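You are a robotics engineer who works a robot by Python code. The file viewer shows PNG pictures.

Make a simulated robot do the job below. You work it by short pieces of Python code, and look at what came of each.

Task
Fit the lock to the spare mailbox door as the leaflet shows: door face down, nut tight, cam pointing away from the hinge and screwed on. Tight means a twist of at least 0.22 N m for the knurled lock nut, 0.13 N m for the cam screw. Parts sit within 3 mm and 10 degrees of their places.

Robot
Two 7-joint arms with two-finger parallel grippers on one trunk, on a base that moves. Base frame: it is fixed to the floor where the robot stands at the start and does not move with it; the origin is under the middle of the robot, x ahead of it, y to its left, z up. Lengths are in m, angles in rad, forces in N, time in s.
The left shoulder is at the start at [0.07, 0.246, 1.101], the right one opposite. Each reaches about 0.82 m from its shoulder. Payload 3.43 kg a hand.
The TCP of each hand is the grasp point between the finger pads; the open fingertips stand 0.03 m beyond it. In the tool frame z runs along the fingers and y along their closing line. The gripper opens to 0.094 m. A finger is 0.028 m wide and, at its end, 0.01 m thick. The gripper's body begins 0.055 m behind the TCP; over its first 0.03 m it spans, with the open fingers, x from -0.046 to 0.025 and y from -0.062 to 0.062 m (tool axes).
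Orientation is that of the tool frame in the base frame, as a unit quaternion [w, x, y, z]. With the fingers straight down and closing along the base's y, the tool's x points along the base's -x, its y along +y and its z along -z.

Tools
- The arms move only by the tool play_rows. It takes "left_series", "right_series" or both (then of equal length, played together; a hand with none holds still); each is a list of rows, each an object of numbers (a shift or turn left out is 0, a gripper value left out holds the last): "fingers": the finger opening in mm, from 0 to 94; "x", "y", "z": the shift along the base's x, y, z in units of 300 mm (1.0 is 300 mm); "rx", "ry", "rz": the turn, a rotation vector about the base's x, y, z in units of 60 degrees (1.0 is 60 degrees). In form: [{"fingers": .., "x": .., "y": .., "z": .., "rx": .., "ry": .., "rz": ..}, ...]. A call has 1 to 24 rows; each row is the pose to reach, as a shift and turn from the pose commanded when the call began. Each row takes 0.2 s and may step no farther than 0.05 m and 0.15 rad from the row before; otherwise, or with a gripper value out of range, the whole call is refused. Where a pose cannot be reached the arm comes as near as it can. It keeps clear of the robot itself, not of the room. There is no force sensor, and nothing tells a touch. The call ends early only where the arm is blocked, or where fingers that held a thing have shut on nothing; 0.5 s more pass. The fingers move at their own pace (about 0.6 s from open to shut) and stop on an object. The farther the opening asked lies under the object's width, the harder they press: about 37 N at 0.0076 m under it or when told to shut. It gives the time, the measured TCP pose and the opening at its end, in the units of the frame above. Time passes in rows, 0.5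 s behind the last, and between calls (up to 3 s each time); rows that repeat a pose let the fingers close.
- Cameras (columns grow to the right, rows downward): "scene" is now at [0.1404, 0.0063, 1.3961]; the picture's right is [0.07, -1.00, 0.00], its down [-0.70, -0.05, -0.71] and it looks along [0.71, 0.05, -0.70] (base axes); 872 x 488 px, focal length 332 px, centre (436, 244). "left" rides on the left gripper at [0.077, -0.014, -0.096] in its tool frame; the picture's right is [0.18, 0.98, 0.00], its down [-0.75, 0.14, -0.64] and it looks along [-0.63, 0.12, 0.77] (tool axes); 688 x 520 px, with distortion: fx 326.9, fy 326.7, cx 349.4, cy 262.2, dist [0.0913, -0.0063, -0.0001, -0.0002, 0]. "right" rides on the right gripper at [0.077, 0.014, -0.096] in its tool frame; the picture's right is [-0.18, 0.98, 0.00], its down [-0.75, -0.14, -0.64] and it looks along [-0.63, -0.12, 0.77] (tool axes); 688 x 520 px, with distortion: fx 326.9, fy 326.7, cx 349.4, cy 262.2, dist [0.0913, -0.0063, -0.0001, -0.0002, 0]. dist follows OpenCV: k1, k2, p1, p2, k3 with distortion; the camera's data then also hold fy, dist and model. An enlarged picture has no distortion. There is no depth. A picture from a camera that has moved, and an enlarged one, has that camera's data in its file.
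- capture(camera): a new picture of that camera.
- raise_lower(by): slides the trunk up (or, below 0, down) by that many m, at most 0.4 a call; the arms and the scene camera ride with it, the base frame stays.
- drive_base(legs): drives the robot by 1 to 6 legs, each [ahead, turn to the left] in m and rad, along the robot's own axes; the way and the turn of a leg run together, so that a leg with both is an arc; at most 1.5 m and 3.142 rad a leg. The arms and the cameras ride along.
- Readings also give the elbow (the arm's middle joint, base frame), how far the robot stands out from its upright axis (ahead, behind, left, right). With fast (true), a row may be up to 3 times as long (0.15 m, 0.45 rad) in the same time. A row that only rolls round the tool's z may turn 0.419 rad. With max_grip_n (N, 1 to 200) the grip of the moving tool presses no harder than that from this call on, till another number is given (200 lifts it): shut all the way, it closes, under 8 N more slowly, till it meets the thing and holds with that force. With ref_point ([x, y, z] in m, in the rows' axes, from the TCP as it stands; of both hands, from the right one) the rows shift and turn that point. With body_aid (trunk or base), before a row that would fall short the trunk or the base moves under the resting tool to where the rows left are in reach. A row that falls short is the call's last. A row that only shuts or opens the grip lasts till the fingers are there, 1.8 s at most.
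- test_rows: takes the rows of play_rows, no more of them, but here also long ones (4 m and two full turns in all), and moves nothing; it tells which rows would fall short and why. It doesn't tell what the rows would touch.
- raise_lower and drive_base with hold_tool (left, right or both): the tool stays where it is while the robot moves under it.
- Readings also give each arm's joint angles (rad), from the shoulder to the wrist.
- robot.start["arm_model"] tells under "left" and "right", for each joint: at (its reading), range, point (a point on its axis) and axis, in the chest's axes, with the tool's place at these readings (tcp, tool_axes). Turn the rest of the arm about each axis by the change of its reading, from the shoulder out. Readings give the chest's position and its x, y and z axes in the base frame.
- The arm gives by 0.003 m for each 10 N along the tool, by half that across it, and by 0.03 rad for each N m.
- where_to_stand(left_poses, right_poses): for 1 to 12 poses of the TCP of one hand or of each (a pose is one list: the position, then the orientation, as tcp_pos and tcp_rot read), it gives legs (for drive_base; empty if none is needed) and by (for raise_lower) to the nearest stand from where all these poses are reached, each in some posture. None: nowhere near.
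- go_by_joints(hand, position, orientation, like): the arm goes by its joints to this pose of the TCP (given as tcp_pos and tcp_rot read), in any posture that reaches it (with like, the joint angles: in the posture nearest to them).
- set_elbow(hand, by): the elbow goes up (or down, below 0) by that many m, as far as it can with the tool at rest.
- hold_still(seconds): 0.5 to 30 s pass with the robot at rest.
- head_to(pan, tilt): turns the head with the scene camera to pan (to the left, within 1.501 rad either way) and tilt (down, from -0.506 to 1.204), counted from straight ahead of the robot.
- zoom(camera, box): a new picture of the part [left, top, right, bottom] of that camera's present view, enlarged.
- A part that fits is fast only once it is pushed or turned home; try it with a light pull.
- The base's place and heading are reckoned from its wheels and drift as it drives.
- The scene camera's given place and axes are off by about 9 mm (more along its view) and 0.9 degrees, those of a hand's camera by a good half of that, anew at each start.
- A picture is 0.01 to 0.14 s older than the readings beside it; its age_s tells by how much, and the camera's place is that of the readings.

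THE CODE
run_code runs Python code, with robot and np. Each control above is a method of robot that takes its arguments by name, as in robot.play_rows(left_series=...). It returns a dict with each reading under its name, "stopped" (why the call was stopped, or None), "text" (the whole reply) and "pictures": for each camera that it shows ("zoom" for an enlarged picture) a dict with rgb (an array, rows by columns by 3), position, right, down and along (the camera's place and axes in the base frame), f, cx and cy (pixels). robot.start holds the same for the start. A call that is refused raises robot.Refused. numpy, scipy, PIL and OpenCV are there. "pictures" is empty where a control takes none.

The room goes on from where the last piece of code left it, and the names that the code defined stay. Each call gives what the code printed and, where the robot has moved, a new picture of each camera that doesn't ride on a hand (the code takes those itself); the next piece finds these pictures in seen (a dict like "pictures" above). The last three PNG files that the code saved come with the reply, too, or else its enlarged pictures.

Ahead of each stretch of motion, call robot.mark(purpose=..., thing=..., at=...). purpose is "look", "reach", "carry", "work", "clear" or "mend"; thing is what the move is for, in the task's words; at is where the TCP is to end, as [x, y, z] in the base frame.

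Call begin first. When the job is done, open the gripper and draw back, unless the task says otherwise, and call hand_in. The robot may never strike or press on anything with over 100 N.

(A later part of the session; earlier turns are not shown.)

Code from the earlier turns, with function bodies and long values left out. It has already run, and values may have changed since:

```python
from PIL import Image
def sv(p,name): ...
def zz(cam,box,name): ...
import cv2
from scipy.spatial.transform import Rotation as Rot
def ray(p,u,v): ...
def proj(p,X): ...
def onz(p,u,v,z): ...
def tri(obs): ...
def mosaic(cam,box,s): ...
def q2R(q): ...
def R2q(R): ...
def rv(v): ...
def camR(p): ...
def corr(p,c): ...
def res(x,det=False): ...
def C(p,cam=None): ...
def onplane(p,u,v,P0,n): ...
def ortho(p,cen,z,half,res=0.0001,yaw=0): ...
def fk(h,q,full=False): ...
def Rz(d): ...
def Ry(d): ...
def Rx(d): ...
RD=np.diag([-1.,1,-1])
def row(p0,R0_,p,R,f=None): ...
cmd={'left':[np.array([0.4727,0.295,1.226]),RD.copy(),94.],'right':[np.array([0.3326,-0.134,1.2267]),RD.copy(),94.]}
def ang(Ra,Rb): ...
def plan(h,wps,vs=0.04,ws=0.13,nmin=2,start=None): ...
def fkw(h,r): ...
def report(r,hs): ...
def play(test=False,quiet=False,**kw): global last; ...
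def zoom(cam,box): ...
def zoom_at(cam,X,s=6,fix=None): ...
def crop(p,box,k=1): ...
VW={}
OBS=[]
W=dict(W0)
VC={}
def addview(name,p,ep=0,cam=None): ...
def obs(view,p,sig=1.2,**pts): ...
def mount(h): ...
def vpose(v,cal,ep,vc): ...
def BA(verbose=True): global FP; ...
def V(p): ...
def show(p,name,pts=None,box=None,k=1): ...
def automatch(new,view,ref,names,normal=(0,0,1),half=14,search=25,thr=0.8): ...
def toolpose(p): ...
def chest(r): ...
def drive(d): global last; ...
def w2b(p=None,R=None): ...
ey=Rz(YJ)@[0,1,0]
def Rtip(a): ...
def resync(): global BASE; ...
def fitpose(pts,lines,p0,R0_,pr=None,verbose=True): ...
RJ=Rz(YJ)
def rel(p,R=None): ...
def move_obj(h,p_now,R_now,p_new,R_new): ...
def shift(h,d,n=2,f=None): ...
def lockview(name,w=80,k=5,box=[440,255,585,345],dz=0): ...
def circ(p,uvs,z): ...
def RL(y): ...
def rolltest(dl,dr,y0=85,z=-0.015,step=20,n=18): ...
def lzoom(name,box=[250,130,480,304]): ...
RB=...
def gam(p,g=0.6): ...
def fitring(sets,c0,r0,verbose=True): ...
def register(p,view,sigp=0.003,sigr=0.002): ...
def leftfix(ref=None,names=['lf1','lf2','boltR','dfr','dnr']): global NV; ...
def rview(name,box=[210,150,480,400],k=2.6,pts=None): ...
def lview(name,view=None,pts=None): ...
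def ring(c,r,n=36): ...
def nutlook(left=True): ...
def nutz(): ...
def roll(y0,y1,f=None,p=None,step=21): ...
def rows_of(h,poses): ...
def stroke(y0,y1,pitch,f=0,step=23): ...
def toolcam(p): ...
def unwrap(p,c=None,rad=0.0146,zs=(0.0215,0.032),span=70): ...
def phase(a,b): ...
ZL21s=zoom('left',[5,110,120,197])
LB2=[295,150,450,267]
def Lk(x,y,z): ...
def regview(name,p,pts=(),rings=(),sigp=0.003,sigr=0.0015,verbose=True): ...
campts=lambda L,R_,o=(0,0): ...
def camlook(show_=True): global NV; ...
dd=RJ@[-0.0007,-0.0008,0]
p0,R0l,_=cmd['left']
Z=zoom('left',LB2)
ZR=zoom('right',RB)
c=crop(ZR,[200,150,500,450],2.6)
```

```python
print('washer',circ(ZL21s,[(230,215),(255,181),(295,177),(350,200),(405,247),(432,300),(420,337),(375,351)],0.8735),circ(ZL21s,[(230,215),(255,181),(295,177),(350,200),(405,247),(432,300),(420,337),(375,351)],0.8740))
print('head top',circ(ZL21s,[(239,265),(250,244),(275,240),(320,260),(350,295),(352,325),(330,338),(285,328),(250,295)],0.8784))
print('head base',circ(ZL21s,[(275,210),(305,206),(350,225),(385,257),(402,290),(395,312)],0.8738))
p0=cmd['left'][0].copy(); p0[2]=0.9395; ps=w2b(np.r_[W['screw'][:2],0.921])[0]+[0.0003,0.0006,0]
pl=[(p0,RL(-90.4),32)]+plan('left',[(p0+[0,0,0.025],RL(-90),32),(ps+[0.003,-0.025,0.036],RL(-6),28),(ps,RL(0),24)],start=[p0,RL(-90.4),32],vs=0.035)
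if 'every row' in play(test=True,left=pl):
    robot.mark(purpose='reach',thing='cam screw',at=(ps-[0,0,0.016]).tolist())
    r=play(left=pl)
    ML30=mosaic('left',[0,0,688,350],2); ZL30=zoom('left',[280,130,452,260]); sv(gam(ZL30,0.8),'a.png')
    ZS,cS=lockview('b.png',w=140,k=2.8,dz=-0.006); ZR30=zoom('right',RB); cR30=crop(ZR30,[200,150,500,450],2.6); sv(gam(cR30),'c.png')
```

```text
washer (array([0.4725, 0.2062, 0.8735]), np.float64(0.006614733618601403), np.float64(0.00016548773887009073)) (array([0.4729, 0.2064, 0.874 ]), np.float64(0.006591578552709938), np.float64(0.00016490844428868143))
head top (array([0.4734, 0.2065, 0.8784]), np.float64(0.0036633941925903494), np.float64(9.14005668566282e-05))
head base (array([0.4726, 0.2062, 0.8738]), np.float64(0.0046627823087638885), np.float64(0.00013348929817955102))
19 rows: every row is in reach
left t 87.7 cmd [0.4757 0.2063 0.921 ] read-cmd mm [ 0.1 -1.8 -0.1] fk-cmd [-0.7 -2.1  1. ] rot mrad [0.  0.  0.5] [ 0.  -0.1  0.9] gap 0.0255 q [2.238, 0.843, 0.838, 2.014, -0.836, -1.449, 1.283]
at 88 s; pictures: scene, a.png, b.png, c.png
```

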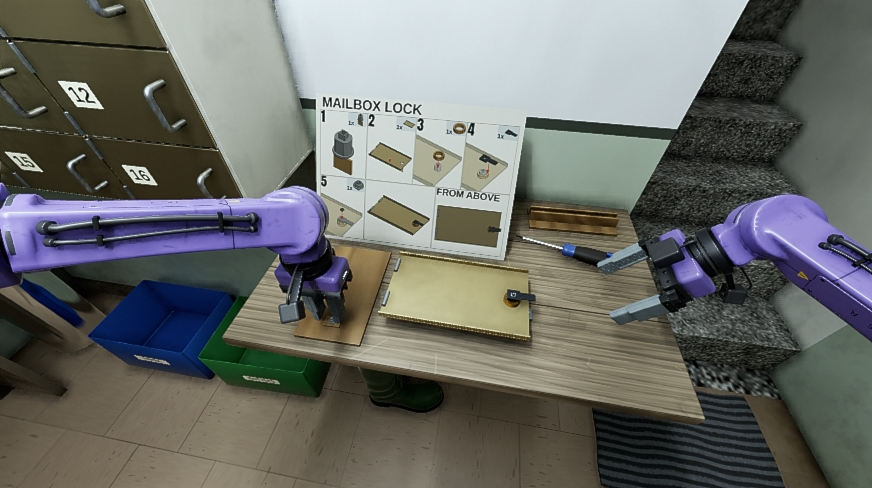

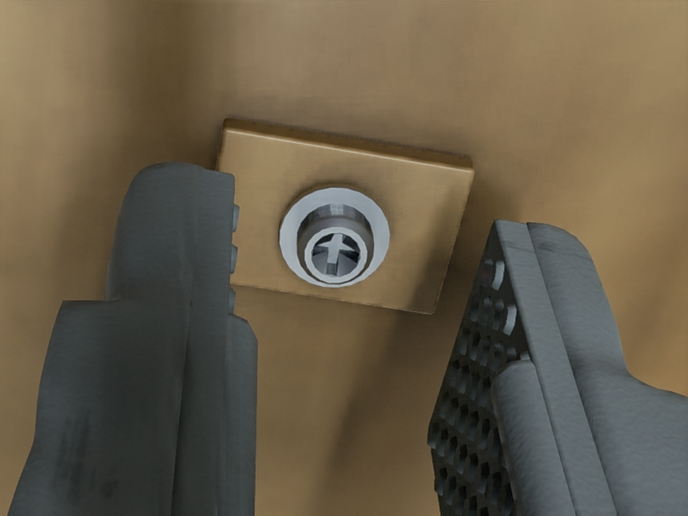

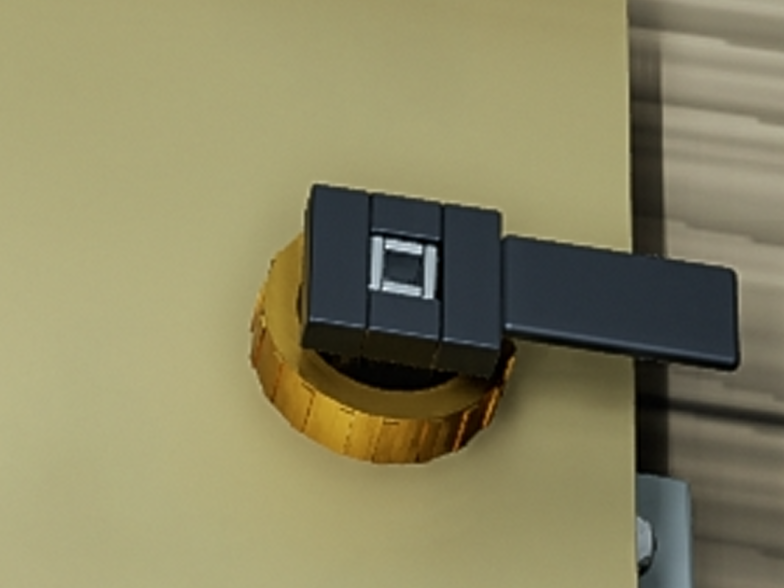

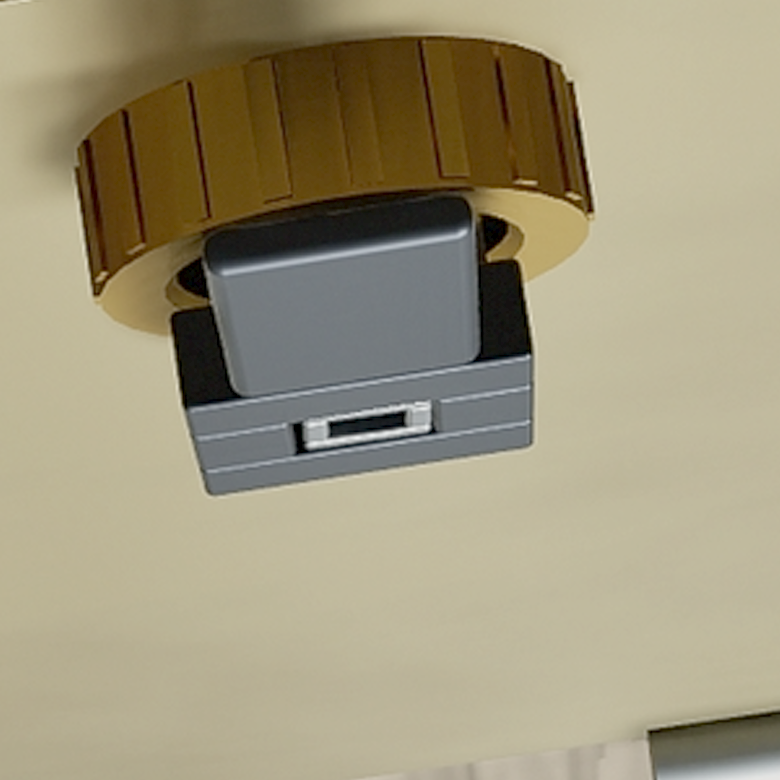

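```python
addview('L30',ML30,2)
obs('L30',ZL30,sig=1.5,sb_nr=(222,128),sb_nl=(475,170),sb_fl=(434,314),screw=(336,255))
obs('L21',ZL21s,sig=2,sb_nl=(111,39),sb_fl=(400,41),sb_fr=(581,434),sb_nr=(325,427),screw=(297,290))
BA(False); print(VC['L30'],W['lock'])
wa21=[(230,215),(255,181),(295,177),(350,200),(405,247),(432,300),(420,337),(375,351)]
wa30=[(279,238),(290,207),(315,190),(340,187),(370,198),(389,230),(383,260),(360,281),(330,288),(295,272)]
cw=fitring([(ZL21s,0,wa21),(ZL30,0,wa30)],np.r_[W['screw'][:2],0.874],[(0.0066,0)])
ht21=[(239,265),(250,244),(275,240),(320,260),(350,295),(352,325),(330,338),(285,328),(250,295)]
ht30=[(305,255),(315,234),(337,226),(360,236),(367,256),(356,277),(333,283),(312,273)]
ct=fitring([(ZL21s,0,ht21),(ZL30,0,ht30)],W['screw'],[(0.0037,0)])
tp,tR=toolpose(ML30); print(cw,ct,W['screw'],W['sb_nl'],W['sb_fl']); print('tool',tp,(cw-tp)@tR,(ct-tp)@tR,cmd['left'][0]-w2b(tp)[0])
Z=zoom('left',[308,150,423,237]); sv(crop(gam(Z,0.8),[230,140,450,330],3.5),'a.png')
```

```text
[-0.0005  0.0006 -0.0005  0.0003  0.0004  0.0001] [ 0.5281 -0.1091  0.9147]
rms 1.12 radii [0.0066]
rms 0.78 radii [0.0036]
[0.4738 0.2065 0.8748] [0.4739 0.2065 0.8788] [0.4738 0.2065 0.8786] [0.4652 0.222  0.8715] [0.4849 0.2207 0.8711]
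tool [0.4744 0.2065 0.9213] [0.0005 0.0001 0.0465] [0.0004 0.0001 0.0425] [-0.0008  0.0011 -0.0003]
at 88 s; pictures: a.png
```

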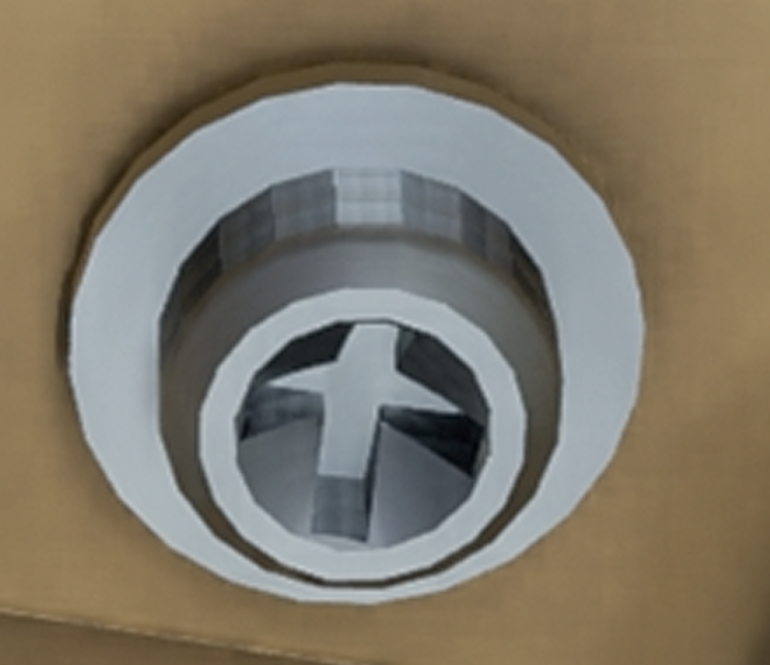

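```python
pg=cmd['left'][0]+[-0.0006,-0.0007,-0.0154]
r=play(left=plan('left',[(pg,RL(0),18)],vs=0.007))
M=mosaic('left',[200,0,560,350],2); Z=zoom('left',[280,130,452,260]); sv(gam(Z,0.8),'a.png')
addview('L31',Z,2); VC['L31']=VC['L30'].copy(); print(automatch(Z,'L31',ZL30,['screw','sb_nr','sb_nl','sb_fl'],thr=0.7))
ZS=zoom_at('scene',W['screw']); u,v=proj(V(ZS),W['screw']); sv(gam(crop(ZS,[u-80,v-70,u+80,v+60],4)),'b.png')
```

```text
left t 88.7 cmd [0.4751 0.2056 0.9056] read-cmd mm [-0.4 -0.3 -0.3] fk-cmd [-0.  -1.8  1.4] rot mrad [ 0.   0.  -0.1] [-0.7 -0.3  1.2] gap 0.0197 q [2.211, 0.834, 0.824, 2.014, -0.876, -1.408, 1.279]
['screw']
at 89 s; pictures: scene, a.png, b.png
```

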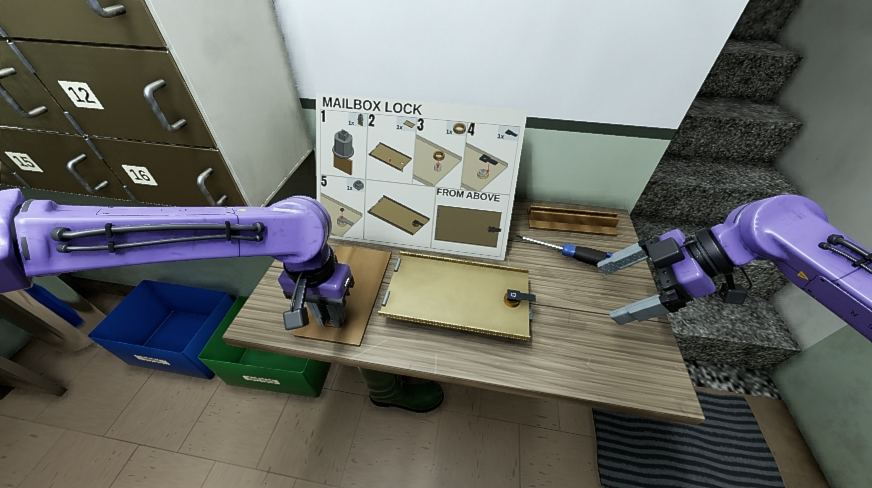

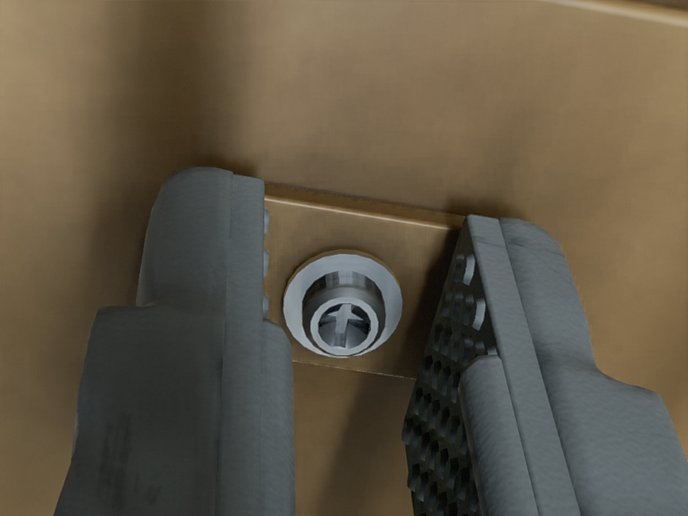

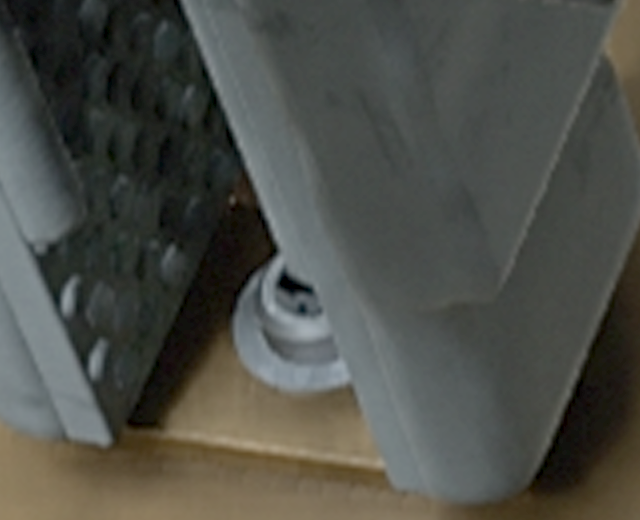

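```python
def washer_in_tool(Z,uvs,zs=(0.030,0.031,0.032)):
    q=toolcam(Z)
    for z in zs:
        X=np.array([onz(q,*uv,z)[:2] for uv in uvs]); A=np.c_[2*X,np.ones(len(X))]; s=np.linalg.lstsq(A,(X**2).sum(1),rcond=None)[0]
        print(z,np.round(s[:2]*1e3,2),round(np.sqrt(s[2]+s[:2]@s[:2])*1e3,2))
washer_in_tool(Z,[(283,308),(294,275),(322,257),(350,254),(382,267),(402,300),(395,329),(370,350),(338,358),(300,342)])
q=V(crop(ZS,[u-80,v-70,u+80,v+60],4)); print(proj(q,[W['screw'],cw]))
tp2,tR2=toolpose(Z); print(tp2, (cw-tp2)@tR2)
print(proj(q,[tp2+tR2@np.array([0.0138,s*(0.0197/2+0.001),0.0298]) for s in(1,-1)]))
```

```text
0.03 [0.95 0.26] 6.45
0.031 [0.38 0.42] 6.5
0.032 [-0.19  0.58] 6.55
[[321.8362 280.7201]
 [333.1164 308.524 ]]
[0.4742 0.2063 0.9065] [0.0003 0.0001 0.0318]
[[116.2606 432.1175]
 [401.9585 476.3401]]
at 89 s; pictures: none, as the robot has not moved
```

```python
pg=cmd['left'][0]+[-0.0001,0.0002,-0.0007]
r=play(left=[(pg,RL(0),18),(pg,RL(0),0)],max_grip_n=25)
LB3=[308,165,423,252]
Z=zoom('left',LB3); sv(gam(Z,0.7),'a.png')
```

```text
left t 89.5 cmd [0.475  0.2058 0.9049] read-cmd mm [-0.8 -0.3 -0.9] fk-cmd [-0.  -1.2  0.5] rot mrad [ 0.   0.  -0.1] [ 1.1 -0.  -0.2] gap 0.0082 q [2.21, 0.834, 0.82, 2.014, -0.88, -1.405, 1.276]
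at 90 s; pictures: scene, a.png
```

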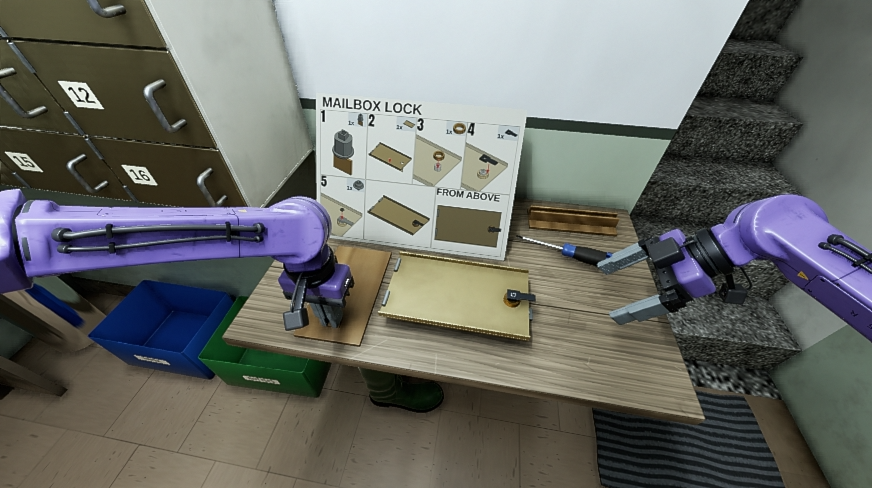

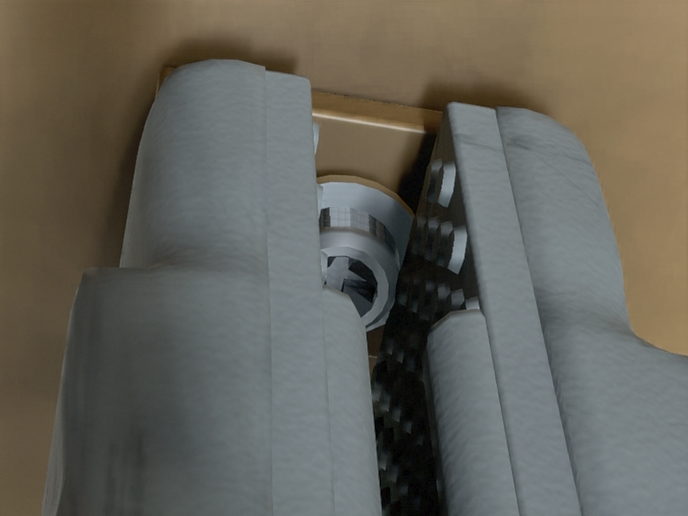

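```python
phs=np.array([0.5296,-0.1100,0.9570])
a=plan('left',[(pg+[0,0,0.012],RL(0))],vs=0.006)
a=[(pg+[0,0,z],RL(0),0) for z in(0.003,0.008,0.016)]
c=plan('left',[(pg+[0,-0.008,0.055],RL(2)),(phs+[0,0.025,0.014],RL(72)),(phs,RL(75))],vs=0.035,start=a[-1])
if 'every row' in play(test=True,left=a+c):
    robot.mark(purpose='carry',thing='cam screw',at=(phs-[0,0,0.008]).tolist())
    r=play(left=a+c)
    ZL32=zoom('left',LB3); sv(gam(ZL32),'a.png'); ZR32=zoom('right',RB); RC=[260,250,440,430]; cR32=crop(ZR32,RC,4); sv(gam(cR32),'b.png')
    M,tp,tR=leftfix(names=['lf1','lf2','boltR']); print(rel(tp))
```

```text
18 rows: every row is in reach
left t 93.7 cmd [ 0.5296 -0.11    0.957 ] read-cmd mm [-1.7 -1.3  0.4] fk-cmd [-2.3 -2.4 -0.8] rot mrad [ 5.6 -1.  -2.1] [ 4.6 -1.2 -4.6] gap 0.0081 q [2.157, -0.29, 0.852, 1.079, -0.173, -1.457, 2.597]
L27 n 3 corr [-1.02  1.21  0.86  0.17  0.1  -0.12] max res 0.3
[-0.38 -0.67 42.89]
at 94 s; pictures: scene, a.png, b.png
```

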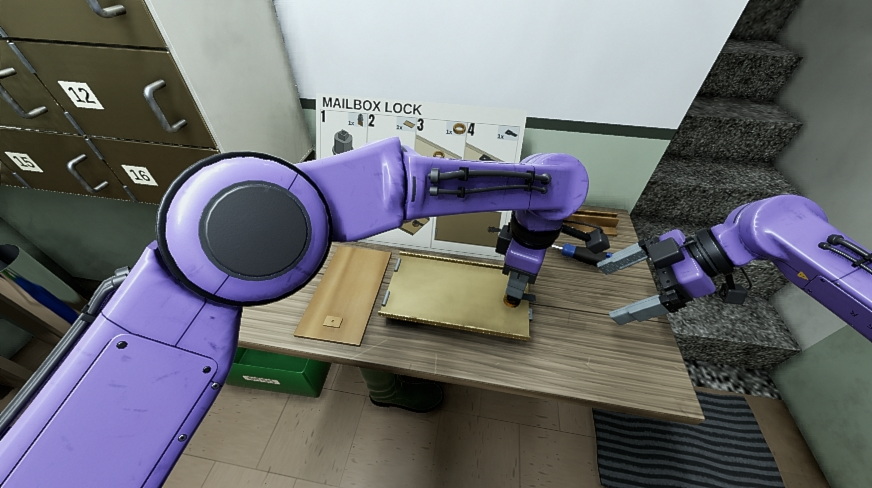

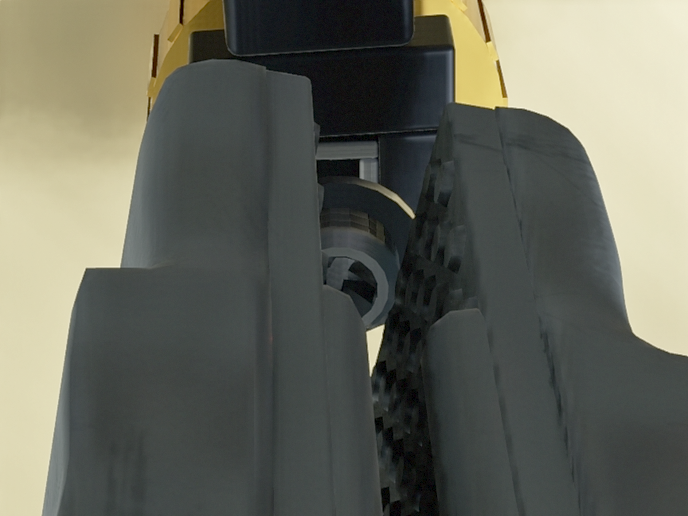

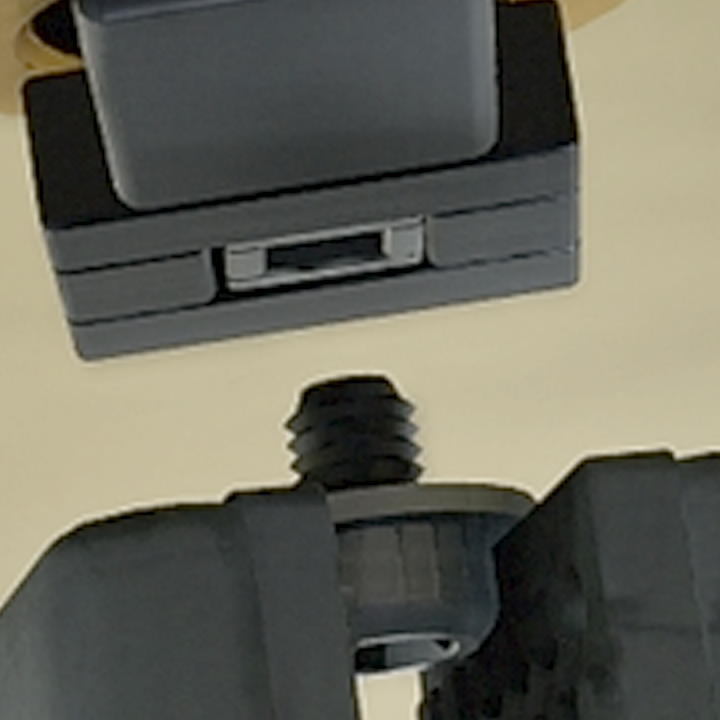

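```python
regview('R32',ZR32,[(cR32,W[k],uv,3) for k,uv in dict(s_fr=(224,245),s_nr=(421,216),s_nl=(425,262),s_fl=(227,293)).items()])
obs('R32',cR32,sig=3,**{k:proj(V(cR32),W[k]) for k in('s_fr','s_nr','s_nl','s_fl')})
ML32=M; nm=M['view']; obs(nm,ZL32,sig=1.5,s_nr=(378,139)); register(M,nm)
sets=[(ZL32,0,[(322,182),(350,182),(380,192),(405,211),(413,221)]),(ZL32,1,[(322,248),(345,247),(372,259),(388,285),(382,311),(366,326)]),
(cR32,0,[(340,522),(400,514),(470,511),(520,518)]),(cR32,1,[(400,634),(440,633),(460,646),(420,668),(370,676)])]
cs=fitring(sets,Lk(0,0,12),[(0.00655,0),(0.0036,0.004)]); tp,tR=toolpose(ML32); SCR_T=(cs-tp)@tR
print('washer top',rel(cs),'tool',rel(tp),SCR_T,np.degrees(Rot.from_matrix(tR@(RJ@Rz(75)@RD).T).as_rotvec()))
print('tip',rel(onplane(V(cR32),346,386,cs,ey)),rel(onplane(V(cR32),357,468,cs,ey)), 'hole',rel(onplane(V(cR32),324,254,W['lock'],ey)))
print([rel(W[k]) for k in('s_fr','s_nr','s_nl','s_fl')])
```

```text
R32 corr [ 1.28  0.75  0.06 -0.08 -0.13  0.11] res [-0.6  1.3 -0.5 -0.2  0.  -0.6  1.3 -0.2]
L27 n 4 corr [-0.56  1.24  0.46  0.35  0.29  0.38] max res 1.5
rms 0.69 radii [0.0067 0.0038]
washer top [ 0.32 -0.12 11.85] tool [ 0.01 -0.58 42.51] [-0.0004 -0.0002  0.0307] [ 0.2711 -0.0341 -0.101 ]
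tip [-0.04 -0.12  5.24] [ 0.01 -0.12  8.45] hole [ 0.05 -0.    0.  ]
[array([ 3.75, -3.7 ,  0.1 ]), array([-3.73, -3.71,  0.02]), array([-3.7 ,  3.69, -0.04]), array([3.84, 3.63, 0.03])]
at 94 s; pictures: none, as the robot has not moved
```

```python
W['camc']=onz(V(ZL32),454,47,Lk(0,0,0.2)[2]); obs(ML32['view'],ZL32,camc=(454,47))
W['camt']=onz(V(ZL32),412,42,Lk(0,0,0.2)[2]); obs(ML32['view'],ZL32,camt=(412,42))
def track(a,b,box,search=60):
    x0,y0,x1,y1=box; A=cv2.cvtColor(gam(a)['rgb'],cv2.COLOR_RGB2GRAY); B=cv2.cvtColor(gam(b)['rgb'],cv2.COLOR_RGB2GRAY)
    s=cv2.matchTemplate(B,A[y0:y1,x0:x1],cv2.TM_CCOEFF_NORMED); j,i=np.unravel_index(s.argmax(),s.shape); return np.array([i-x0,j-y0]),round(float(s.max()),2)
def screwlook():
    M,tp,tR=leftfix(ref=ML32,names=['lf1','lf2','boltR']); nm=M['view']; Z=zoom('left',LB3); Z['view']=nm
    automatch(Z,nm,ZL32,['camc','camt'],thr=0.7); register(M,nm); tp,tR=toolpose(M); o=tp+tR@SCR_T
    c=crop(zoom('right',RB),RC,4); d0,s0=track(cR32,c,(20,60,590,200)); d1,s1=track(cR32,c,(300,480,560,700))
    tipR=rel(onplane(V(cR32),*(np.array([346,386])+d1-d0),o,ey))
    print('washer top (left)',rel(o),'tip (right)',tipR,s0,s1); sv(gam(Z),'a.png'); sv(gam(c),'b.png'); return Z,c
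p0,R0l,_=cmd['left']; dd=RJ@[-0.0005,-0.0002,-0.0042]
r=play(left=[(p0+dd*t,R0l,0) for t in(0.55,0.9,1)]); Z,c=screwlook()
```

```text
left t 94.6 cmd [ 0.5291 -0.1102  0.9528] read-cmd mm [-0.5 -1.2 -0.3] fk-cmd [-1.6 -2.5 -1.5] rot mrad [ 3.9 -2.1 -4.9] [ 4.3 -1.  -5.2] gap 0.0081 q [2.15, -0.293, 0.846, 1.08, -0.178, -1.445, 2.592]
L28 n 3 corr [-1.93  0.06  0.48 -0.02  0.23 -0.5 ] max res 0.4
L28 n 5 corr [-1.57  0.21  0.33 -0.19  0.75 -0.42] max res 1.2
washer top (left) [ 0.61 -0.57  7.58] tip (right) [ 0.22 -0.57  0.59] 0.95 0.97
at 95 s; pictures: scene, a.png, b.png
```

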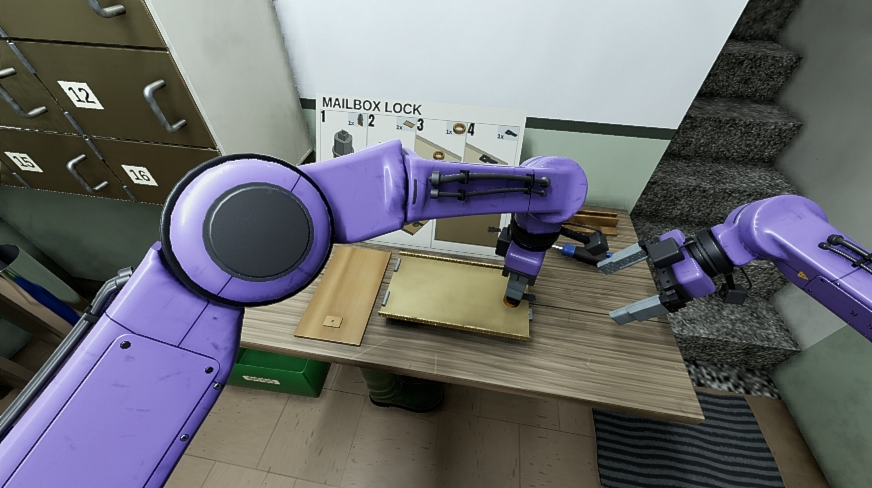

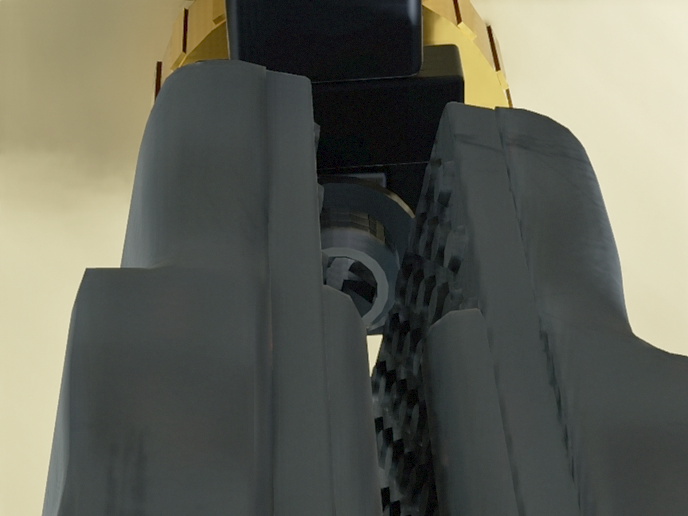

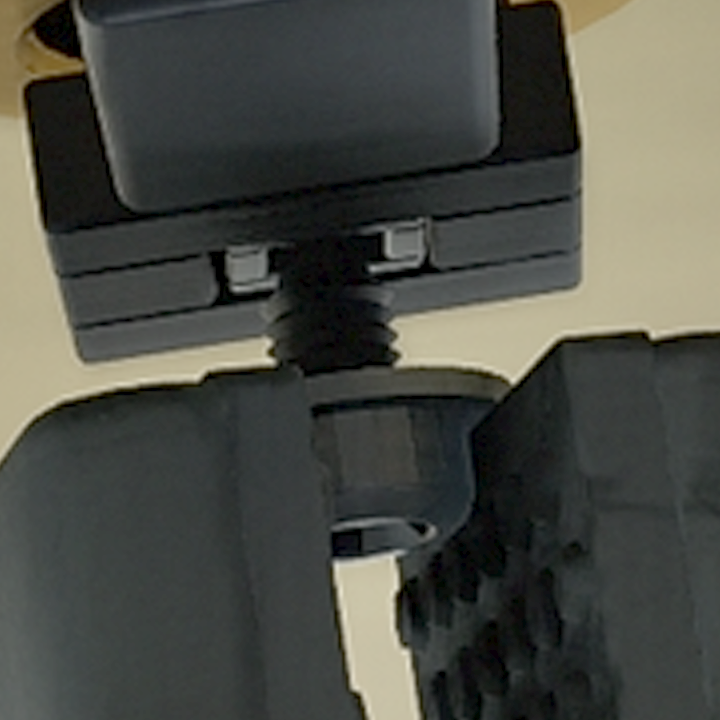

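```python
p0,R0l,_=cmd['left']; dd=RJ@[-0.0004,0.0001,0]
r=play(left=[(p0+dd+[0,0,z],R0l,0) for z in(-0.0012,-0.0026)]); Z,c=screwlook()
```

```text
left t 95.4 cmd [ 0.5287 -0.11    0.9502] read-cmd mm [-0.1 -2.  -0.9] fk-cmd [-1.2 -1.9 -0.9] rot mrad [ 3.9 -2.1 -4.9] [ 3.3 -2.2 -4. ] gap 0.0081 q [2.15, -0.291, 0.843, 1.087, -0.182, -1.435, 2.59]
L29 n 3 corr [-0.7   0.75 -0.59  0.08  0.15 -0.07] max res 0.4
L29 n 5 corr [-0.27  0.75 -0.97  0.35  0.33  0.49] max res 1.4
washer top (left) [0.22 0.08 4.5 ] tip (right) [-0.2   0.08 -2.27] 0.91 0.9
at 95 s; pictures: scene, a.png, b.png
```

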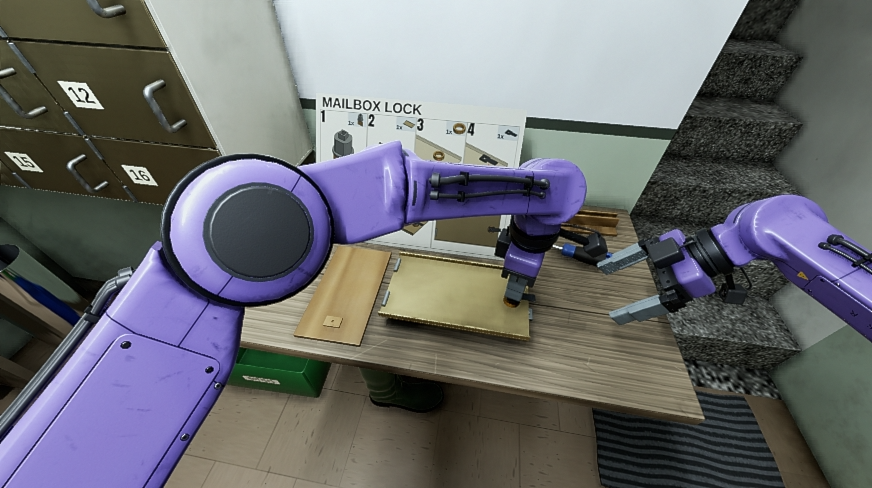

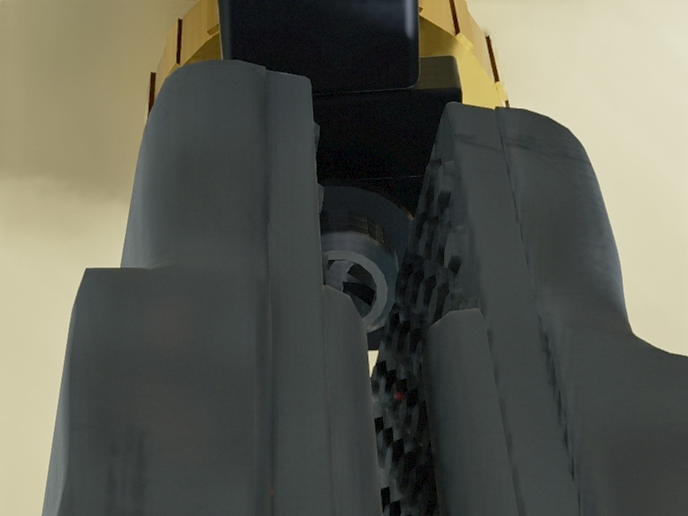

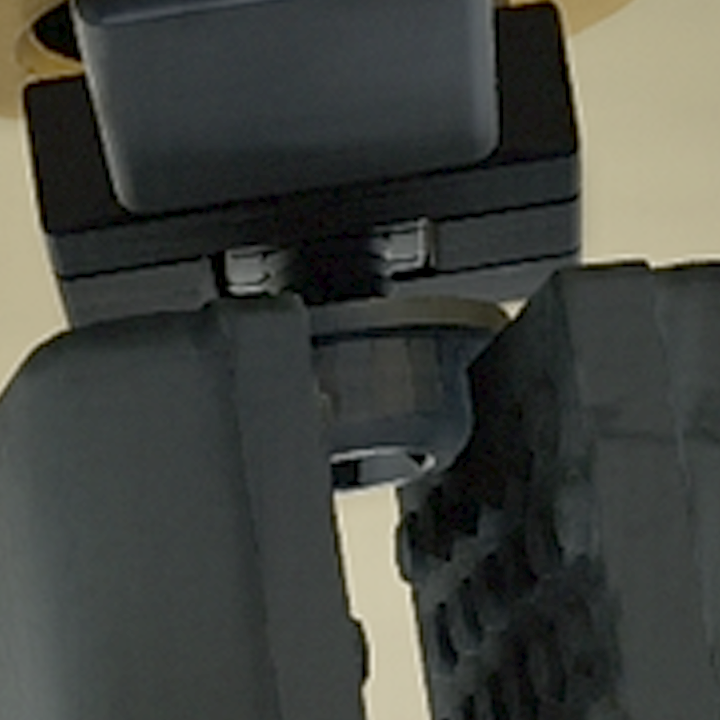

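```python
r=play(left=shift('left',[0,0,-0.0018],2)); Z,c=screwlook()
```

```text
left t 95.9 cmd [ 0.5287 -0.11    0.9484] read-cmd mm [-0.1 -2.   0.9] fk-cmd [-1.7 -2.2  0.5] rot mrad [ 3.9 -2.1 -4.9] [ 4.5 -1.8 -5.6] gap 0.0081 q [2.149, -0.293, 0.843, 1.086, -0.182, -1.436, 2.59]
L30 n 7 corr [-230.99  206.48  300.64    1.13    4.7  -837.28] max res 349.3
L30 n 7 corr [-230.99  206.48  300.64    1.13    4.7  -837.28] max res 349.3
washer top (left) [-191.79  160.37  305.99] tip (right) [  1.39 160.37 -42.97] 0.91 0.9
at 96 s; pictures: scene, a.png, b.png
```

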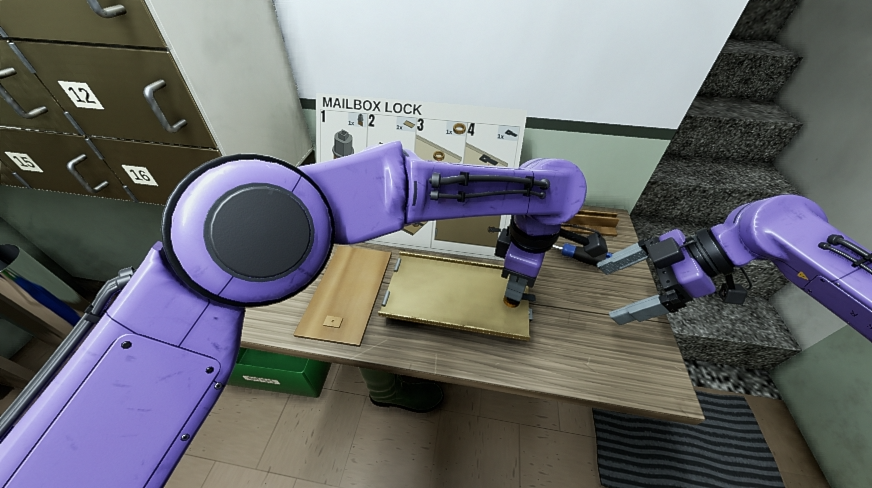

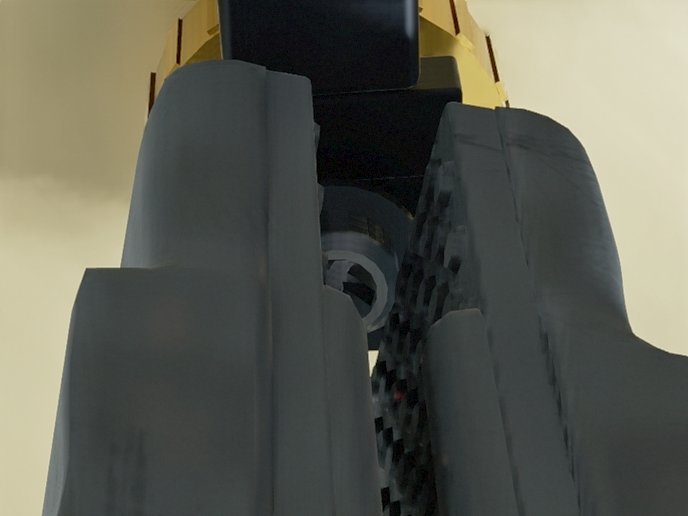

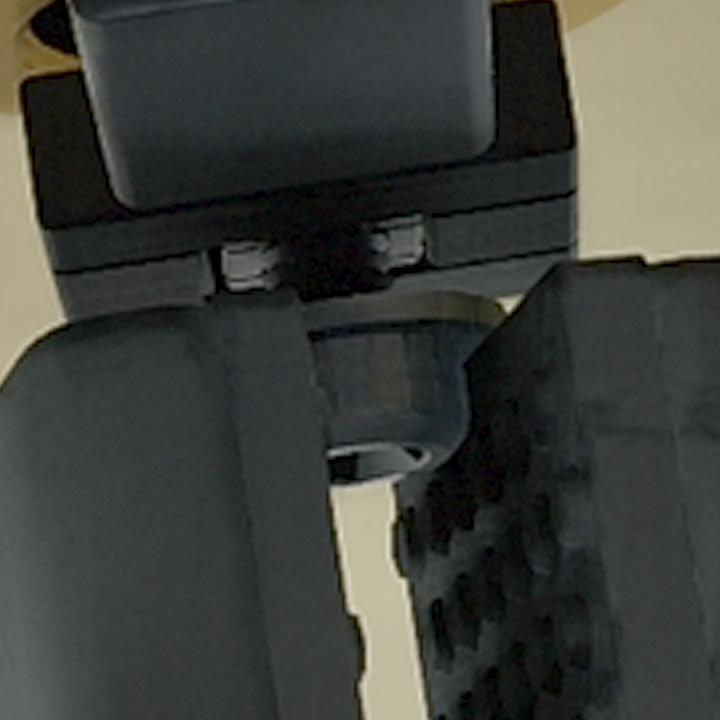

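```python
for v in [v for v in VW if v[0]=='L' and v not in('L0','L4','L10','L12','L21',ML32['view'])]: OBS[:]=[o for o in OBS if o[0]!=v]
NV=100
pl=stroke(75,-225,0.0006,step=19); n=len(pl); tgt=np.array([0.5293,-0.1101])
pl=[(np.r_[p[:2]+(tgt-p[:2])*min(1,(i+1)/8),p[2]],R,f) for i,(p,R,f) in enumerate(pl)]
robot.mark(purpose='work',thing='cam screw',at=[0.5293,-0.1101,0.9465])
r=play(left=pl)
Z=zoom('left',LB3); sv(gam(Z),'a.png'); c=crop(zoom('right',RB),RC,4); sv(gam(c),'b.png')
```

```text
left t 99.8 cmd [ 0.5293 -0.1101  0.9479] read-cmd mm [-0.2 -1.6  1. ] fk-cmd [ 0.7 -1.4  1. ] rot mrad [ 0.   0.  -2.3] [0.6 0.2 0.4] gap 0.0081 q [1.503, -0.115, 1.787, 1.086, -0.986, -2.157, -2.084]
at 100 s; pictures: scene, a.png, b.png
```

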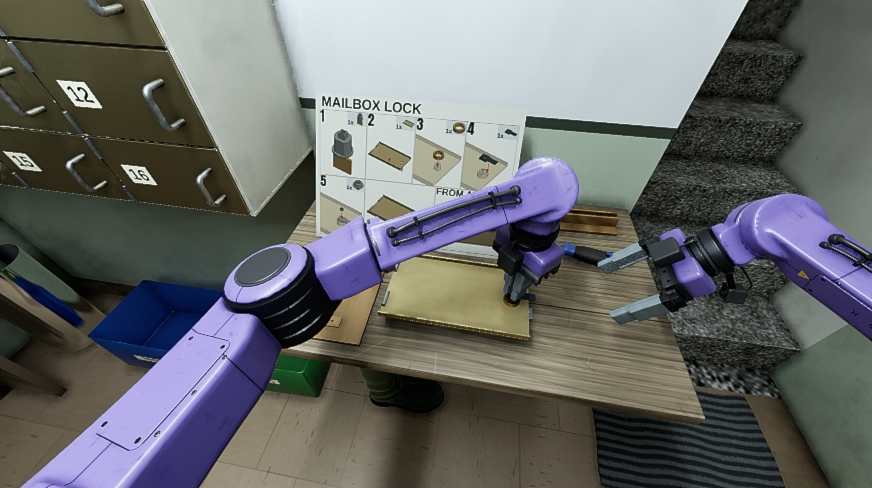

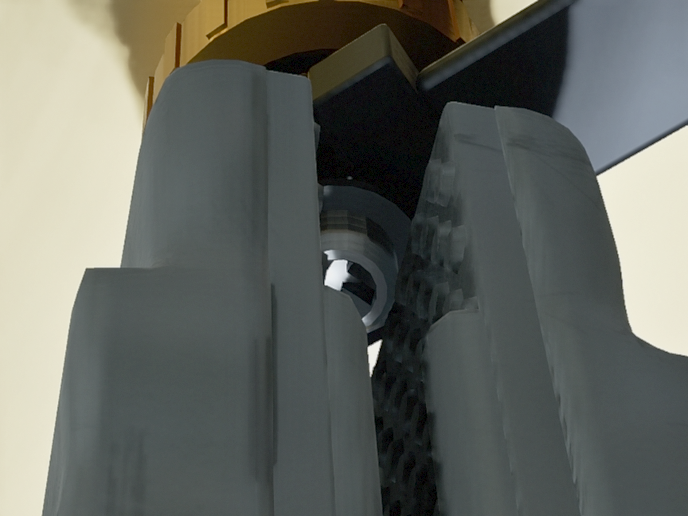

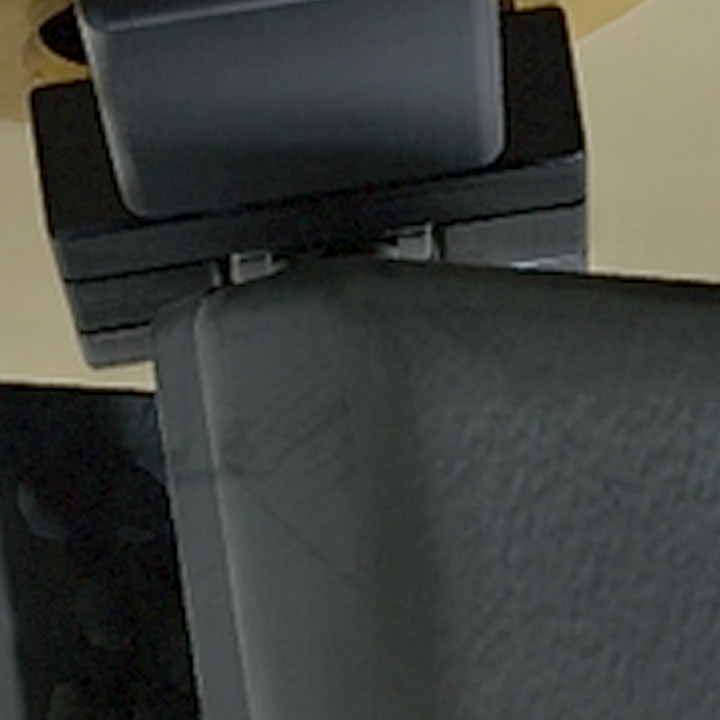

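```python
def windback(z,y0=-225,y1=75):
    p1=np.array([0.5291,-0.1101,z]); return play(left=[(p1,RL(y0),18)]+roll(y0,y1,f=18,p=p1,step=23))
r=windback(0.9493)
Z=zoom('left',LB3); sv(gam(Z),'a.png'); cS1=crop(zoom('right',RB),RC,4); sv(gam(cS1),'b.png')
```

```text
left t 103.6 cmd [ 0.5291 -0.1101  0.9493] read-cmd mm [-1.  -1.2 -0.1] fk-cmd [-1.1 -1.3 -0.3] rot mrad [0.  0.  5.1] [1.2 0.  4.5] gap 0.0179 q [2.149, -0.284, 0.85, 1.093, -0.188, -1.436, 2.602]
at 104 s; pictures: scene, a.png, b.png
```

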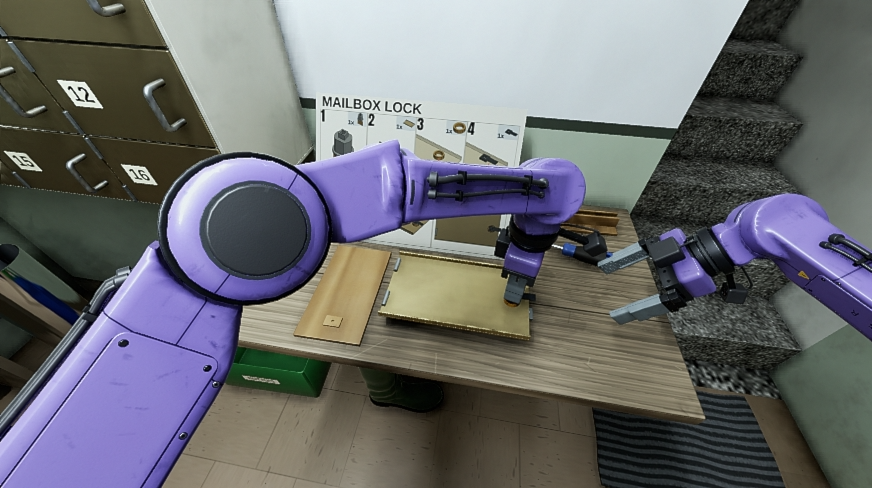

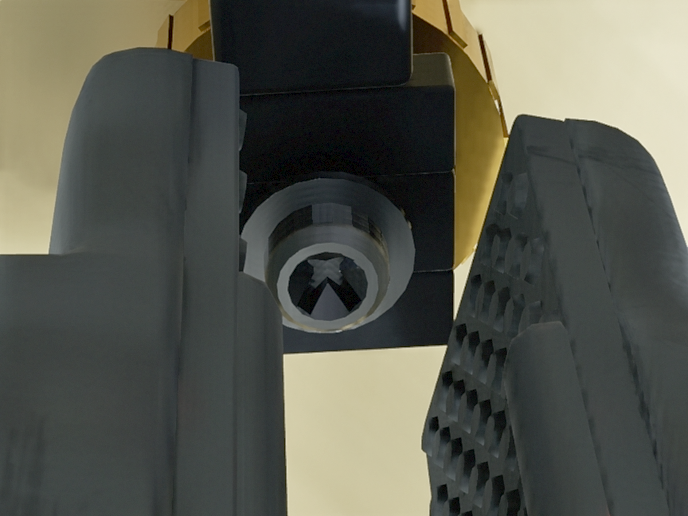

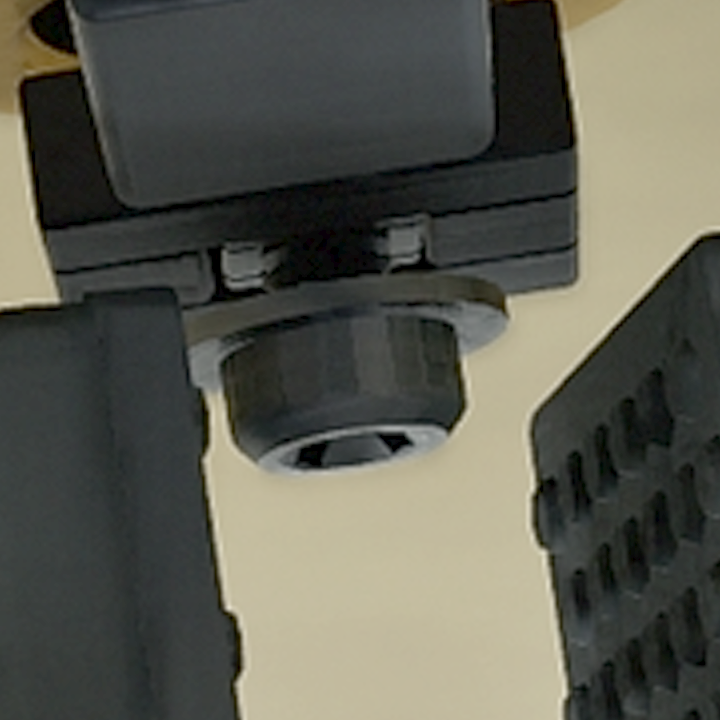

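```python
ims=[gam(cS1)['rgb'][150:520,100:600]]
def screwz(c):
    d0,s0=track(cS1,c,(20,60,590,200)); d1,s1=track(cS1,c,(230,380,470,490)); print('advance since S1 mm',-(d1-d0)[1]/25.,s0,s1)
for k in range(2):
    z=cmd['left'][0][2]
    r=play(left=[(cmd['left'][0],RL(75),0)]+stroke(75,-225,0.0012),max_grip_n=20)
    if r['stopped'] or not 0.007<r['left_finger_gap']<0.0135: break
    r=windback(z-0.00067)
    c=crop(zoom('right',RB),RC,4); screwz(c); ims.append(gam(c)['rgb'][150:520,100:600])
Image.fromarray(np.hstack(ims)).save('a.png'); Z=zoom('left',LB3); sv(gam(Z),'b.png')
```

```text
left t 108.0 cmd [ 0.5291 -0.1101  0.9483] read-cmd mm [ 0.1 -1.  -1.1] fk-cmd [ 0.4 -0.4  0.1] rot mrad [ 3.8 -6.2 -2.3] [ 2.6 -3.7 -3.3] gap 0.0079 q [1.48, -0.119, 1.806, 1.093, -1.011, -2.173, -2.075]
left t 112.0 cmd [ 0.5291 -0.1101  0.9486] read-cmd mm [-1.4  0.  -0.3] fk-cmd [-2.4  1.1 -1.4] rot mrad [-3.3 -2.3  5.1] [-4.1 -1.7  7.8] gap 0.0179 q [2.155, -0.284, 0.84, 1.103, -0.183, -1.417, 2.594]
advance since S1 mm 0.68 0.99 0.94
left t 116.1 cmd [ 0.5291 -0.1101  0.9476] read-cmd mm [ 0.1  0.4 -0.1] fk-cmd [-2.3 -0.9 -0.6] rot mrad [ 7.1  1.1 -2.3] [7.1 1.3 2.2] gap 0.0078 q [1.513, -0.12, 1.773, 1.08, -0.974, -2.154, -2.082]
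left t 120.0 cmd [ 0.5291 -0.1101  0.948 ] read-cmd mm [ 0.  -0.9 -1.5] fk-cmd [ 0.4 -0.1 -0.2] rot mrad [0.5 2.8 6.8] [1.2 1.9 4.1] gap 0.0178 q [2.138, -0.284, 0.852, 1.084, -0.194, -1.44, 2.602]
advance since S1 mm 1.36 0.97 0.94
at 120 s; pictures: scene, a.png, b.png
```

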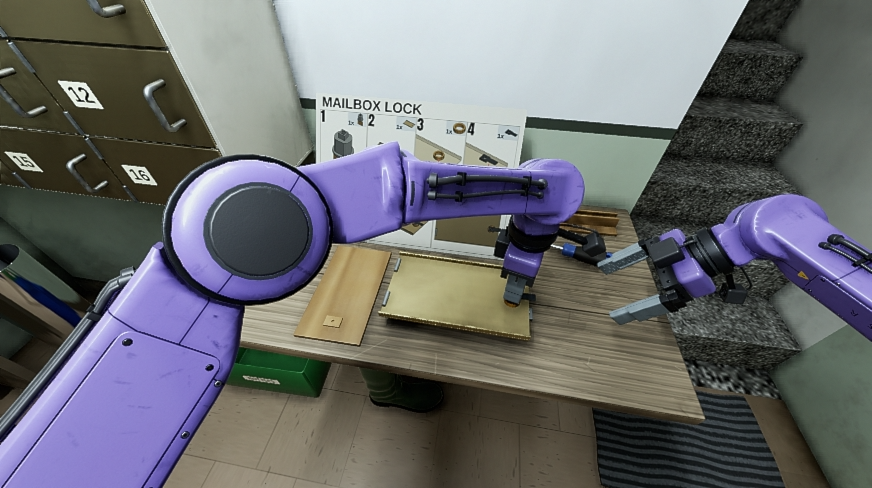

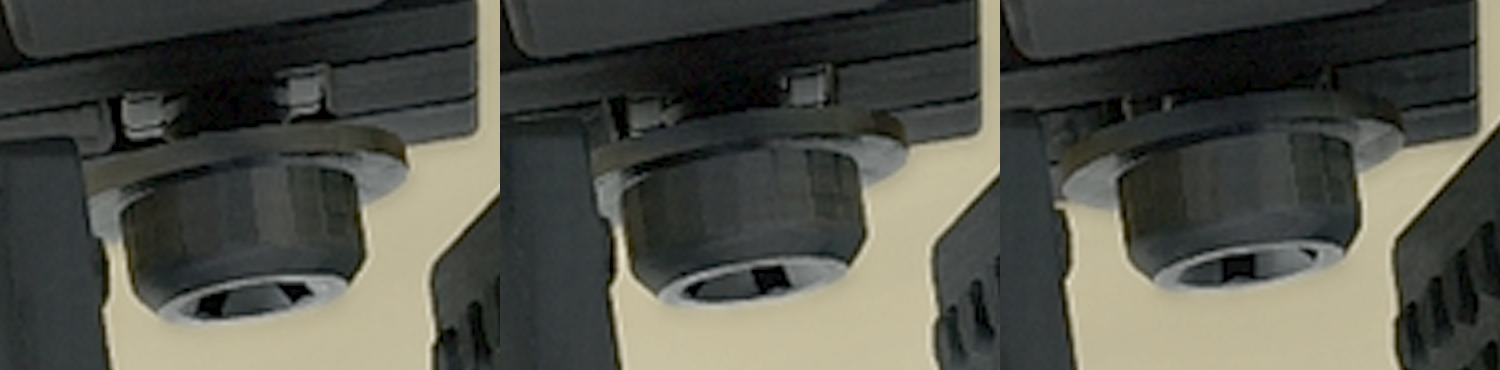

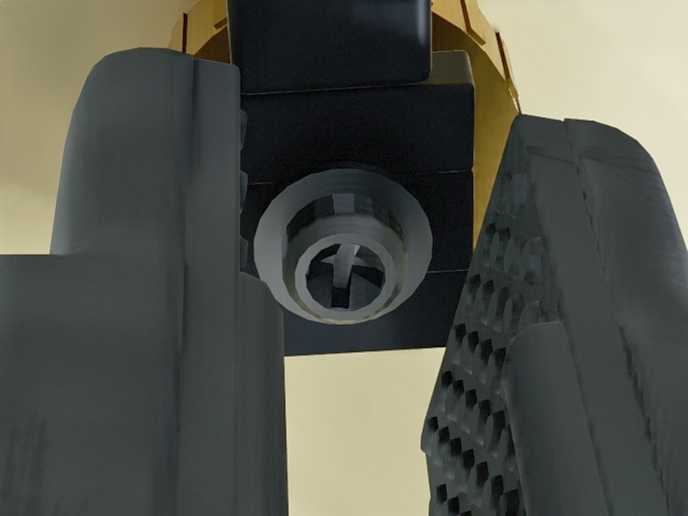

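```python
z=cmd['left'][0][2]
r=play(left=[(cmd['left'][0],RL(75),0)]+stroke(75,-225,0.0012),max_grip_n=20)
Z4=zoom('left',LB3); sv(gam(crop(Z4,[230,130,460,360],3)),'c.png')
r=windback(z-0.0006)
c=crop(zoom('right',RB),RC,4); screwz(c); sv(gam(c,0.5),'a.png'); Z=zoom('left',LB3); sv(gam(crop(Z,[230,130,460,360],3)),'b.png')
```

```text
left t 124.4 cmd [ 0.5291 -0.1101  0.947 ] read-cmd mm [-0.7  0.  -0.3] fk-cmd [-0.6  0.3 -0.2] rot mrad [ 4.6 -4.3 -4.1] [ 6.3 -4.8 -4.7] gap 0.0079 q [1.491, -0.117, 1.794, 1.094, -1.0, -2.168, -2.077]
left t 128.3 cmd [ 0.5291 -0.1101  0.9474] read-cmd mm [ 0.1 -0.6 -1.7] fk-cmd [ 0.1  0.5 -0.8] rot mrad [4.9 3.4 5.1] [6.3 0.3 5. ] gap 0.0179 q [2.128, -0.279, 0.866, 1.084, -0.216, -1.449, 2.618]
advance since S1 mm 2.08 0.97 0.98
at 128 s; pictures: scene, c.png, a.png, b.png
```

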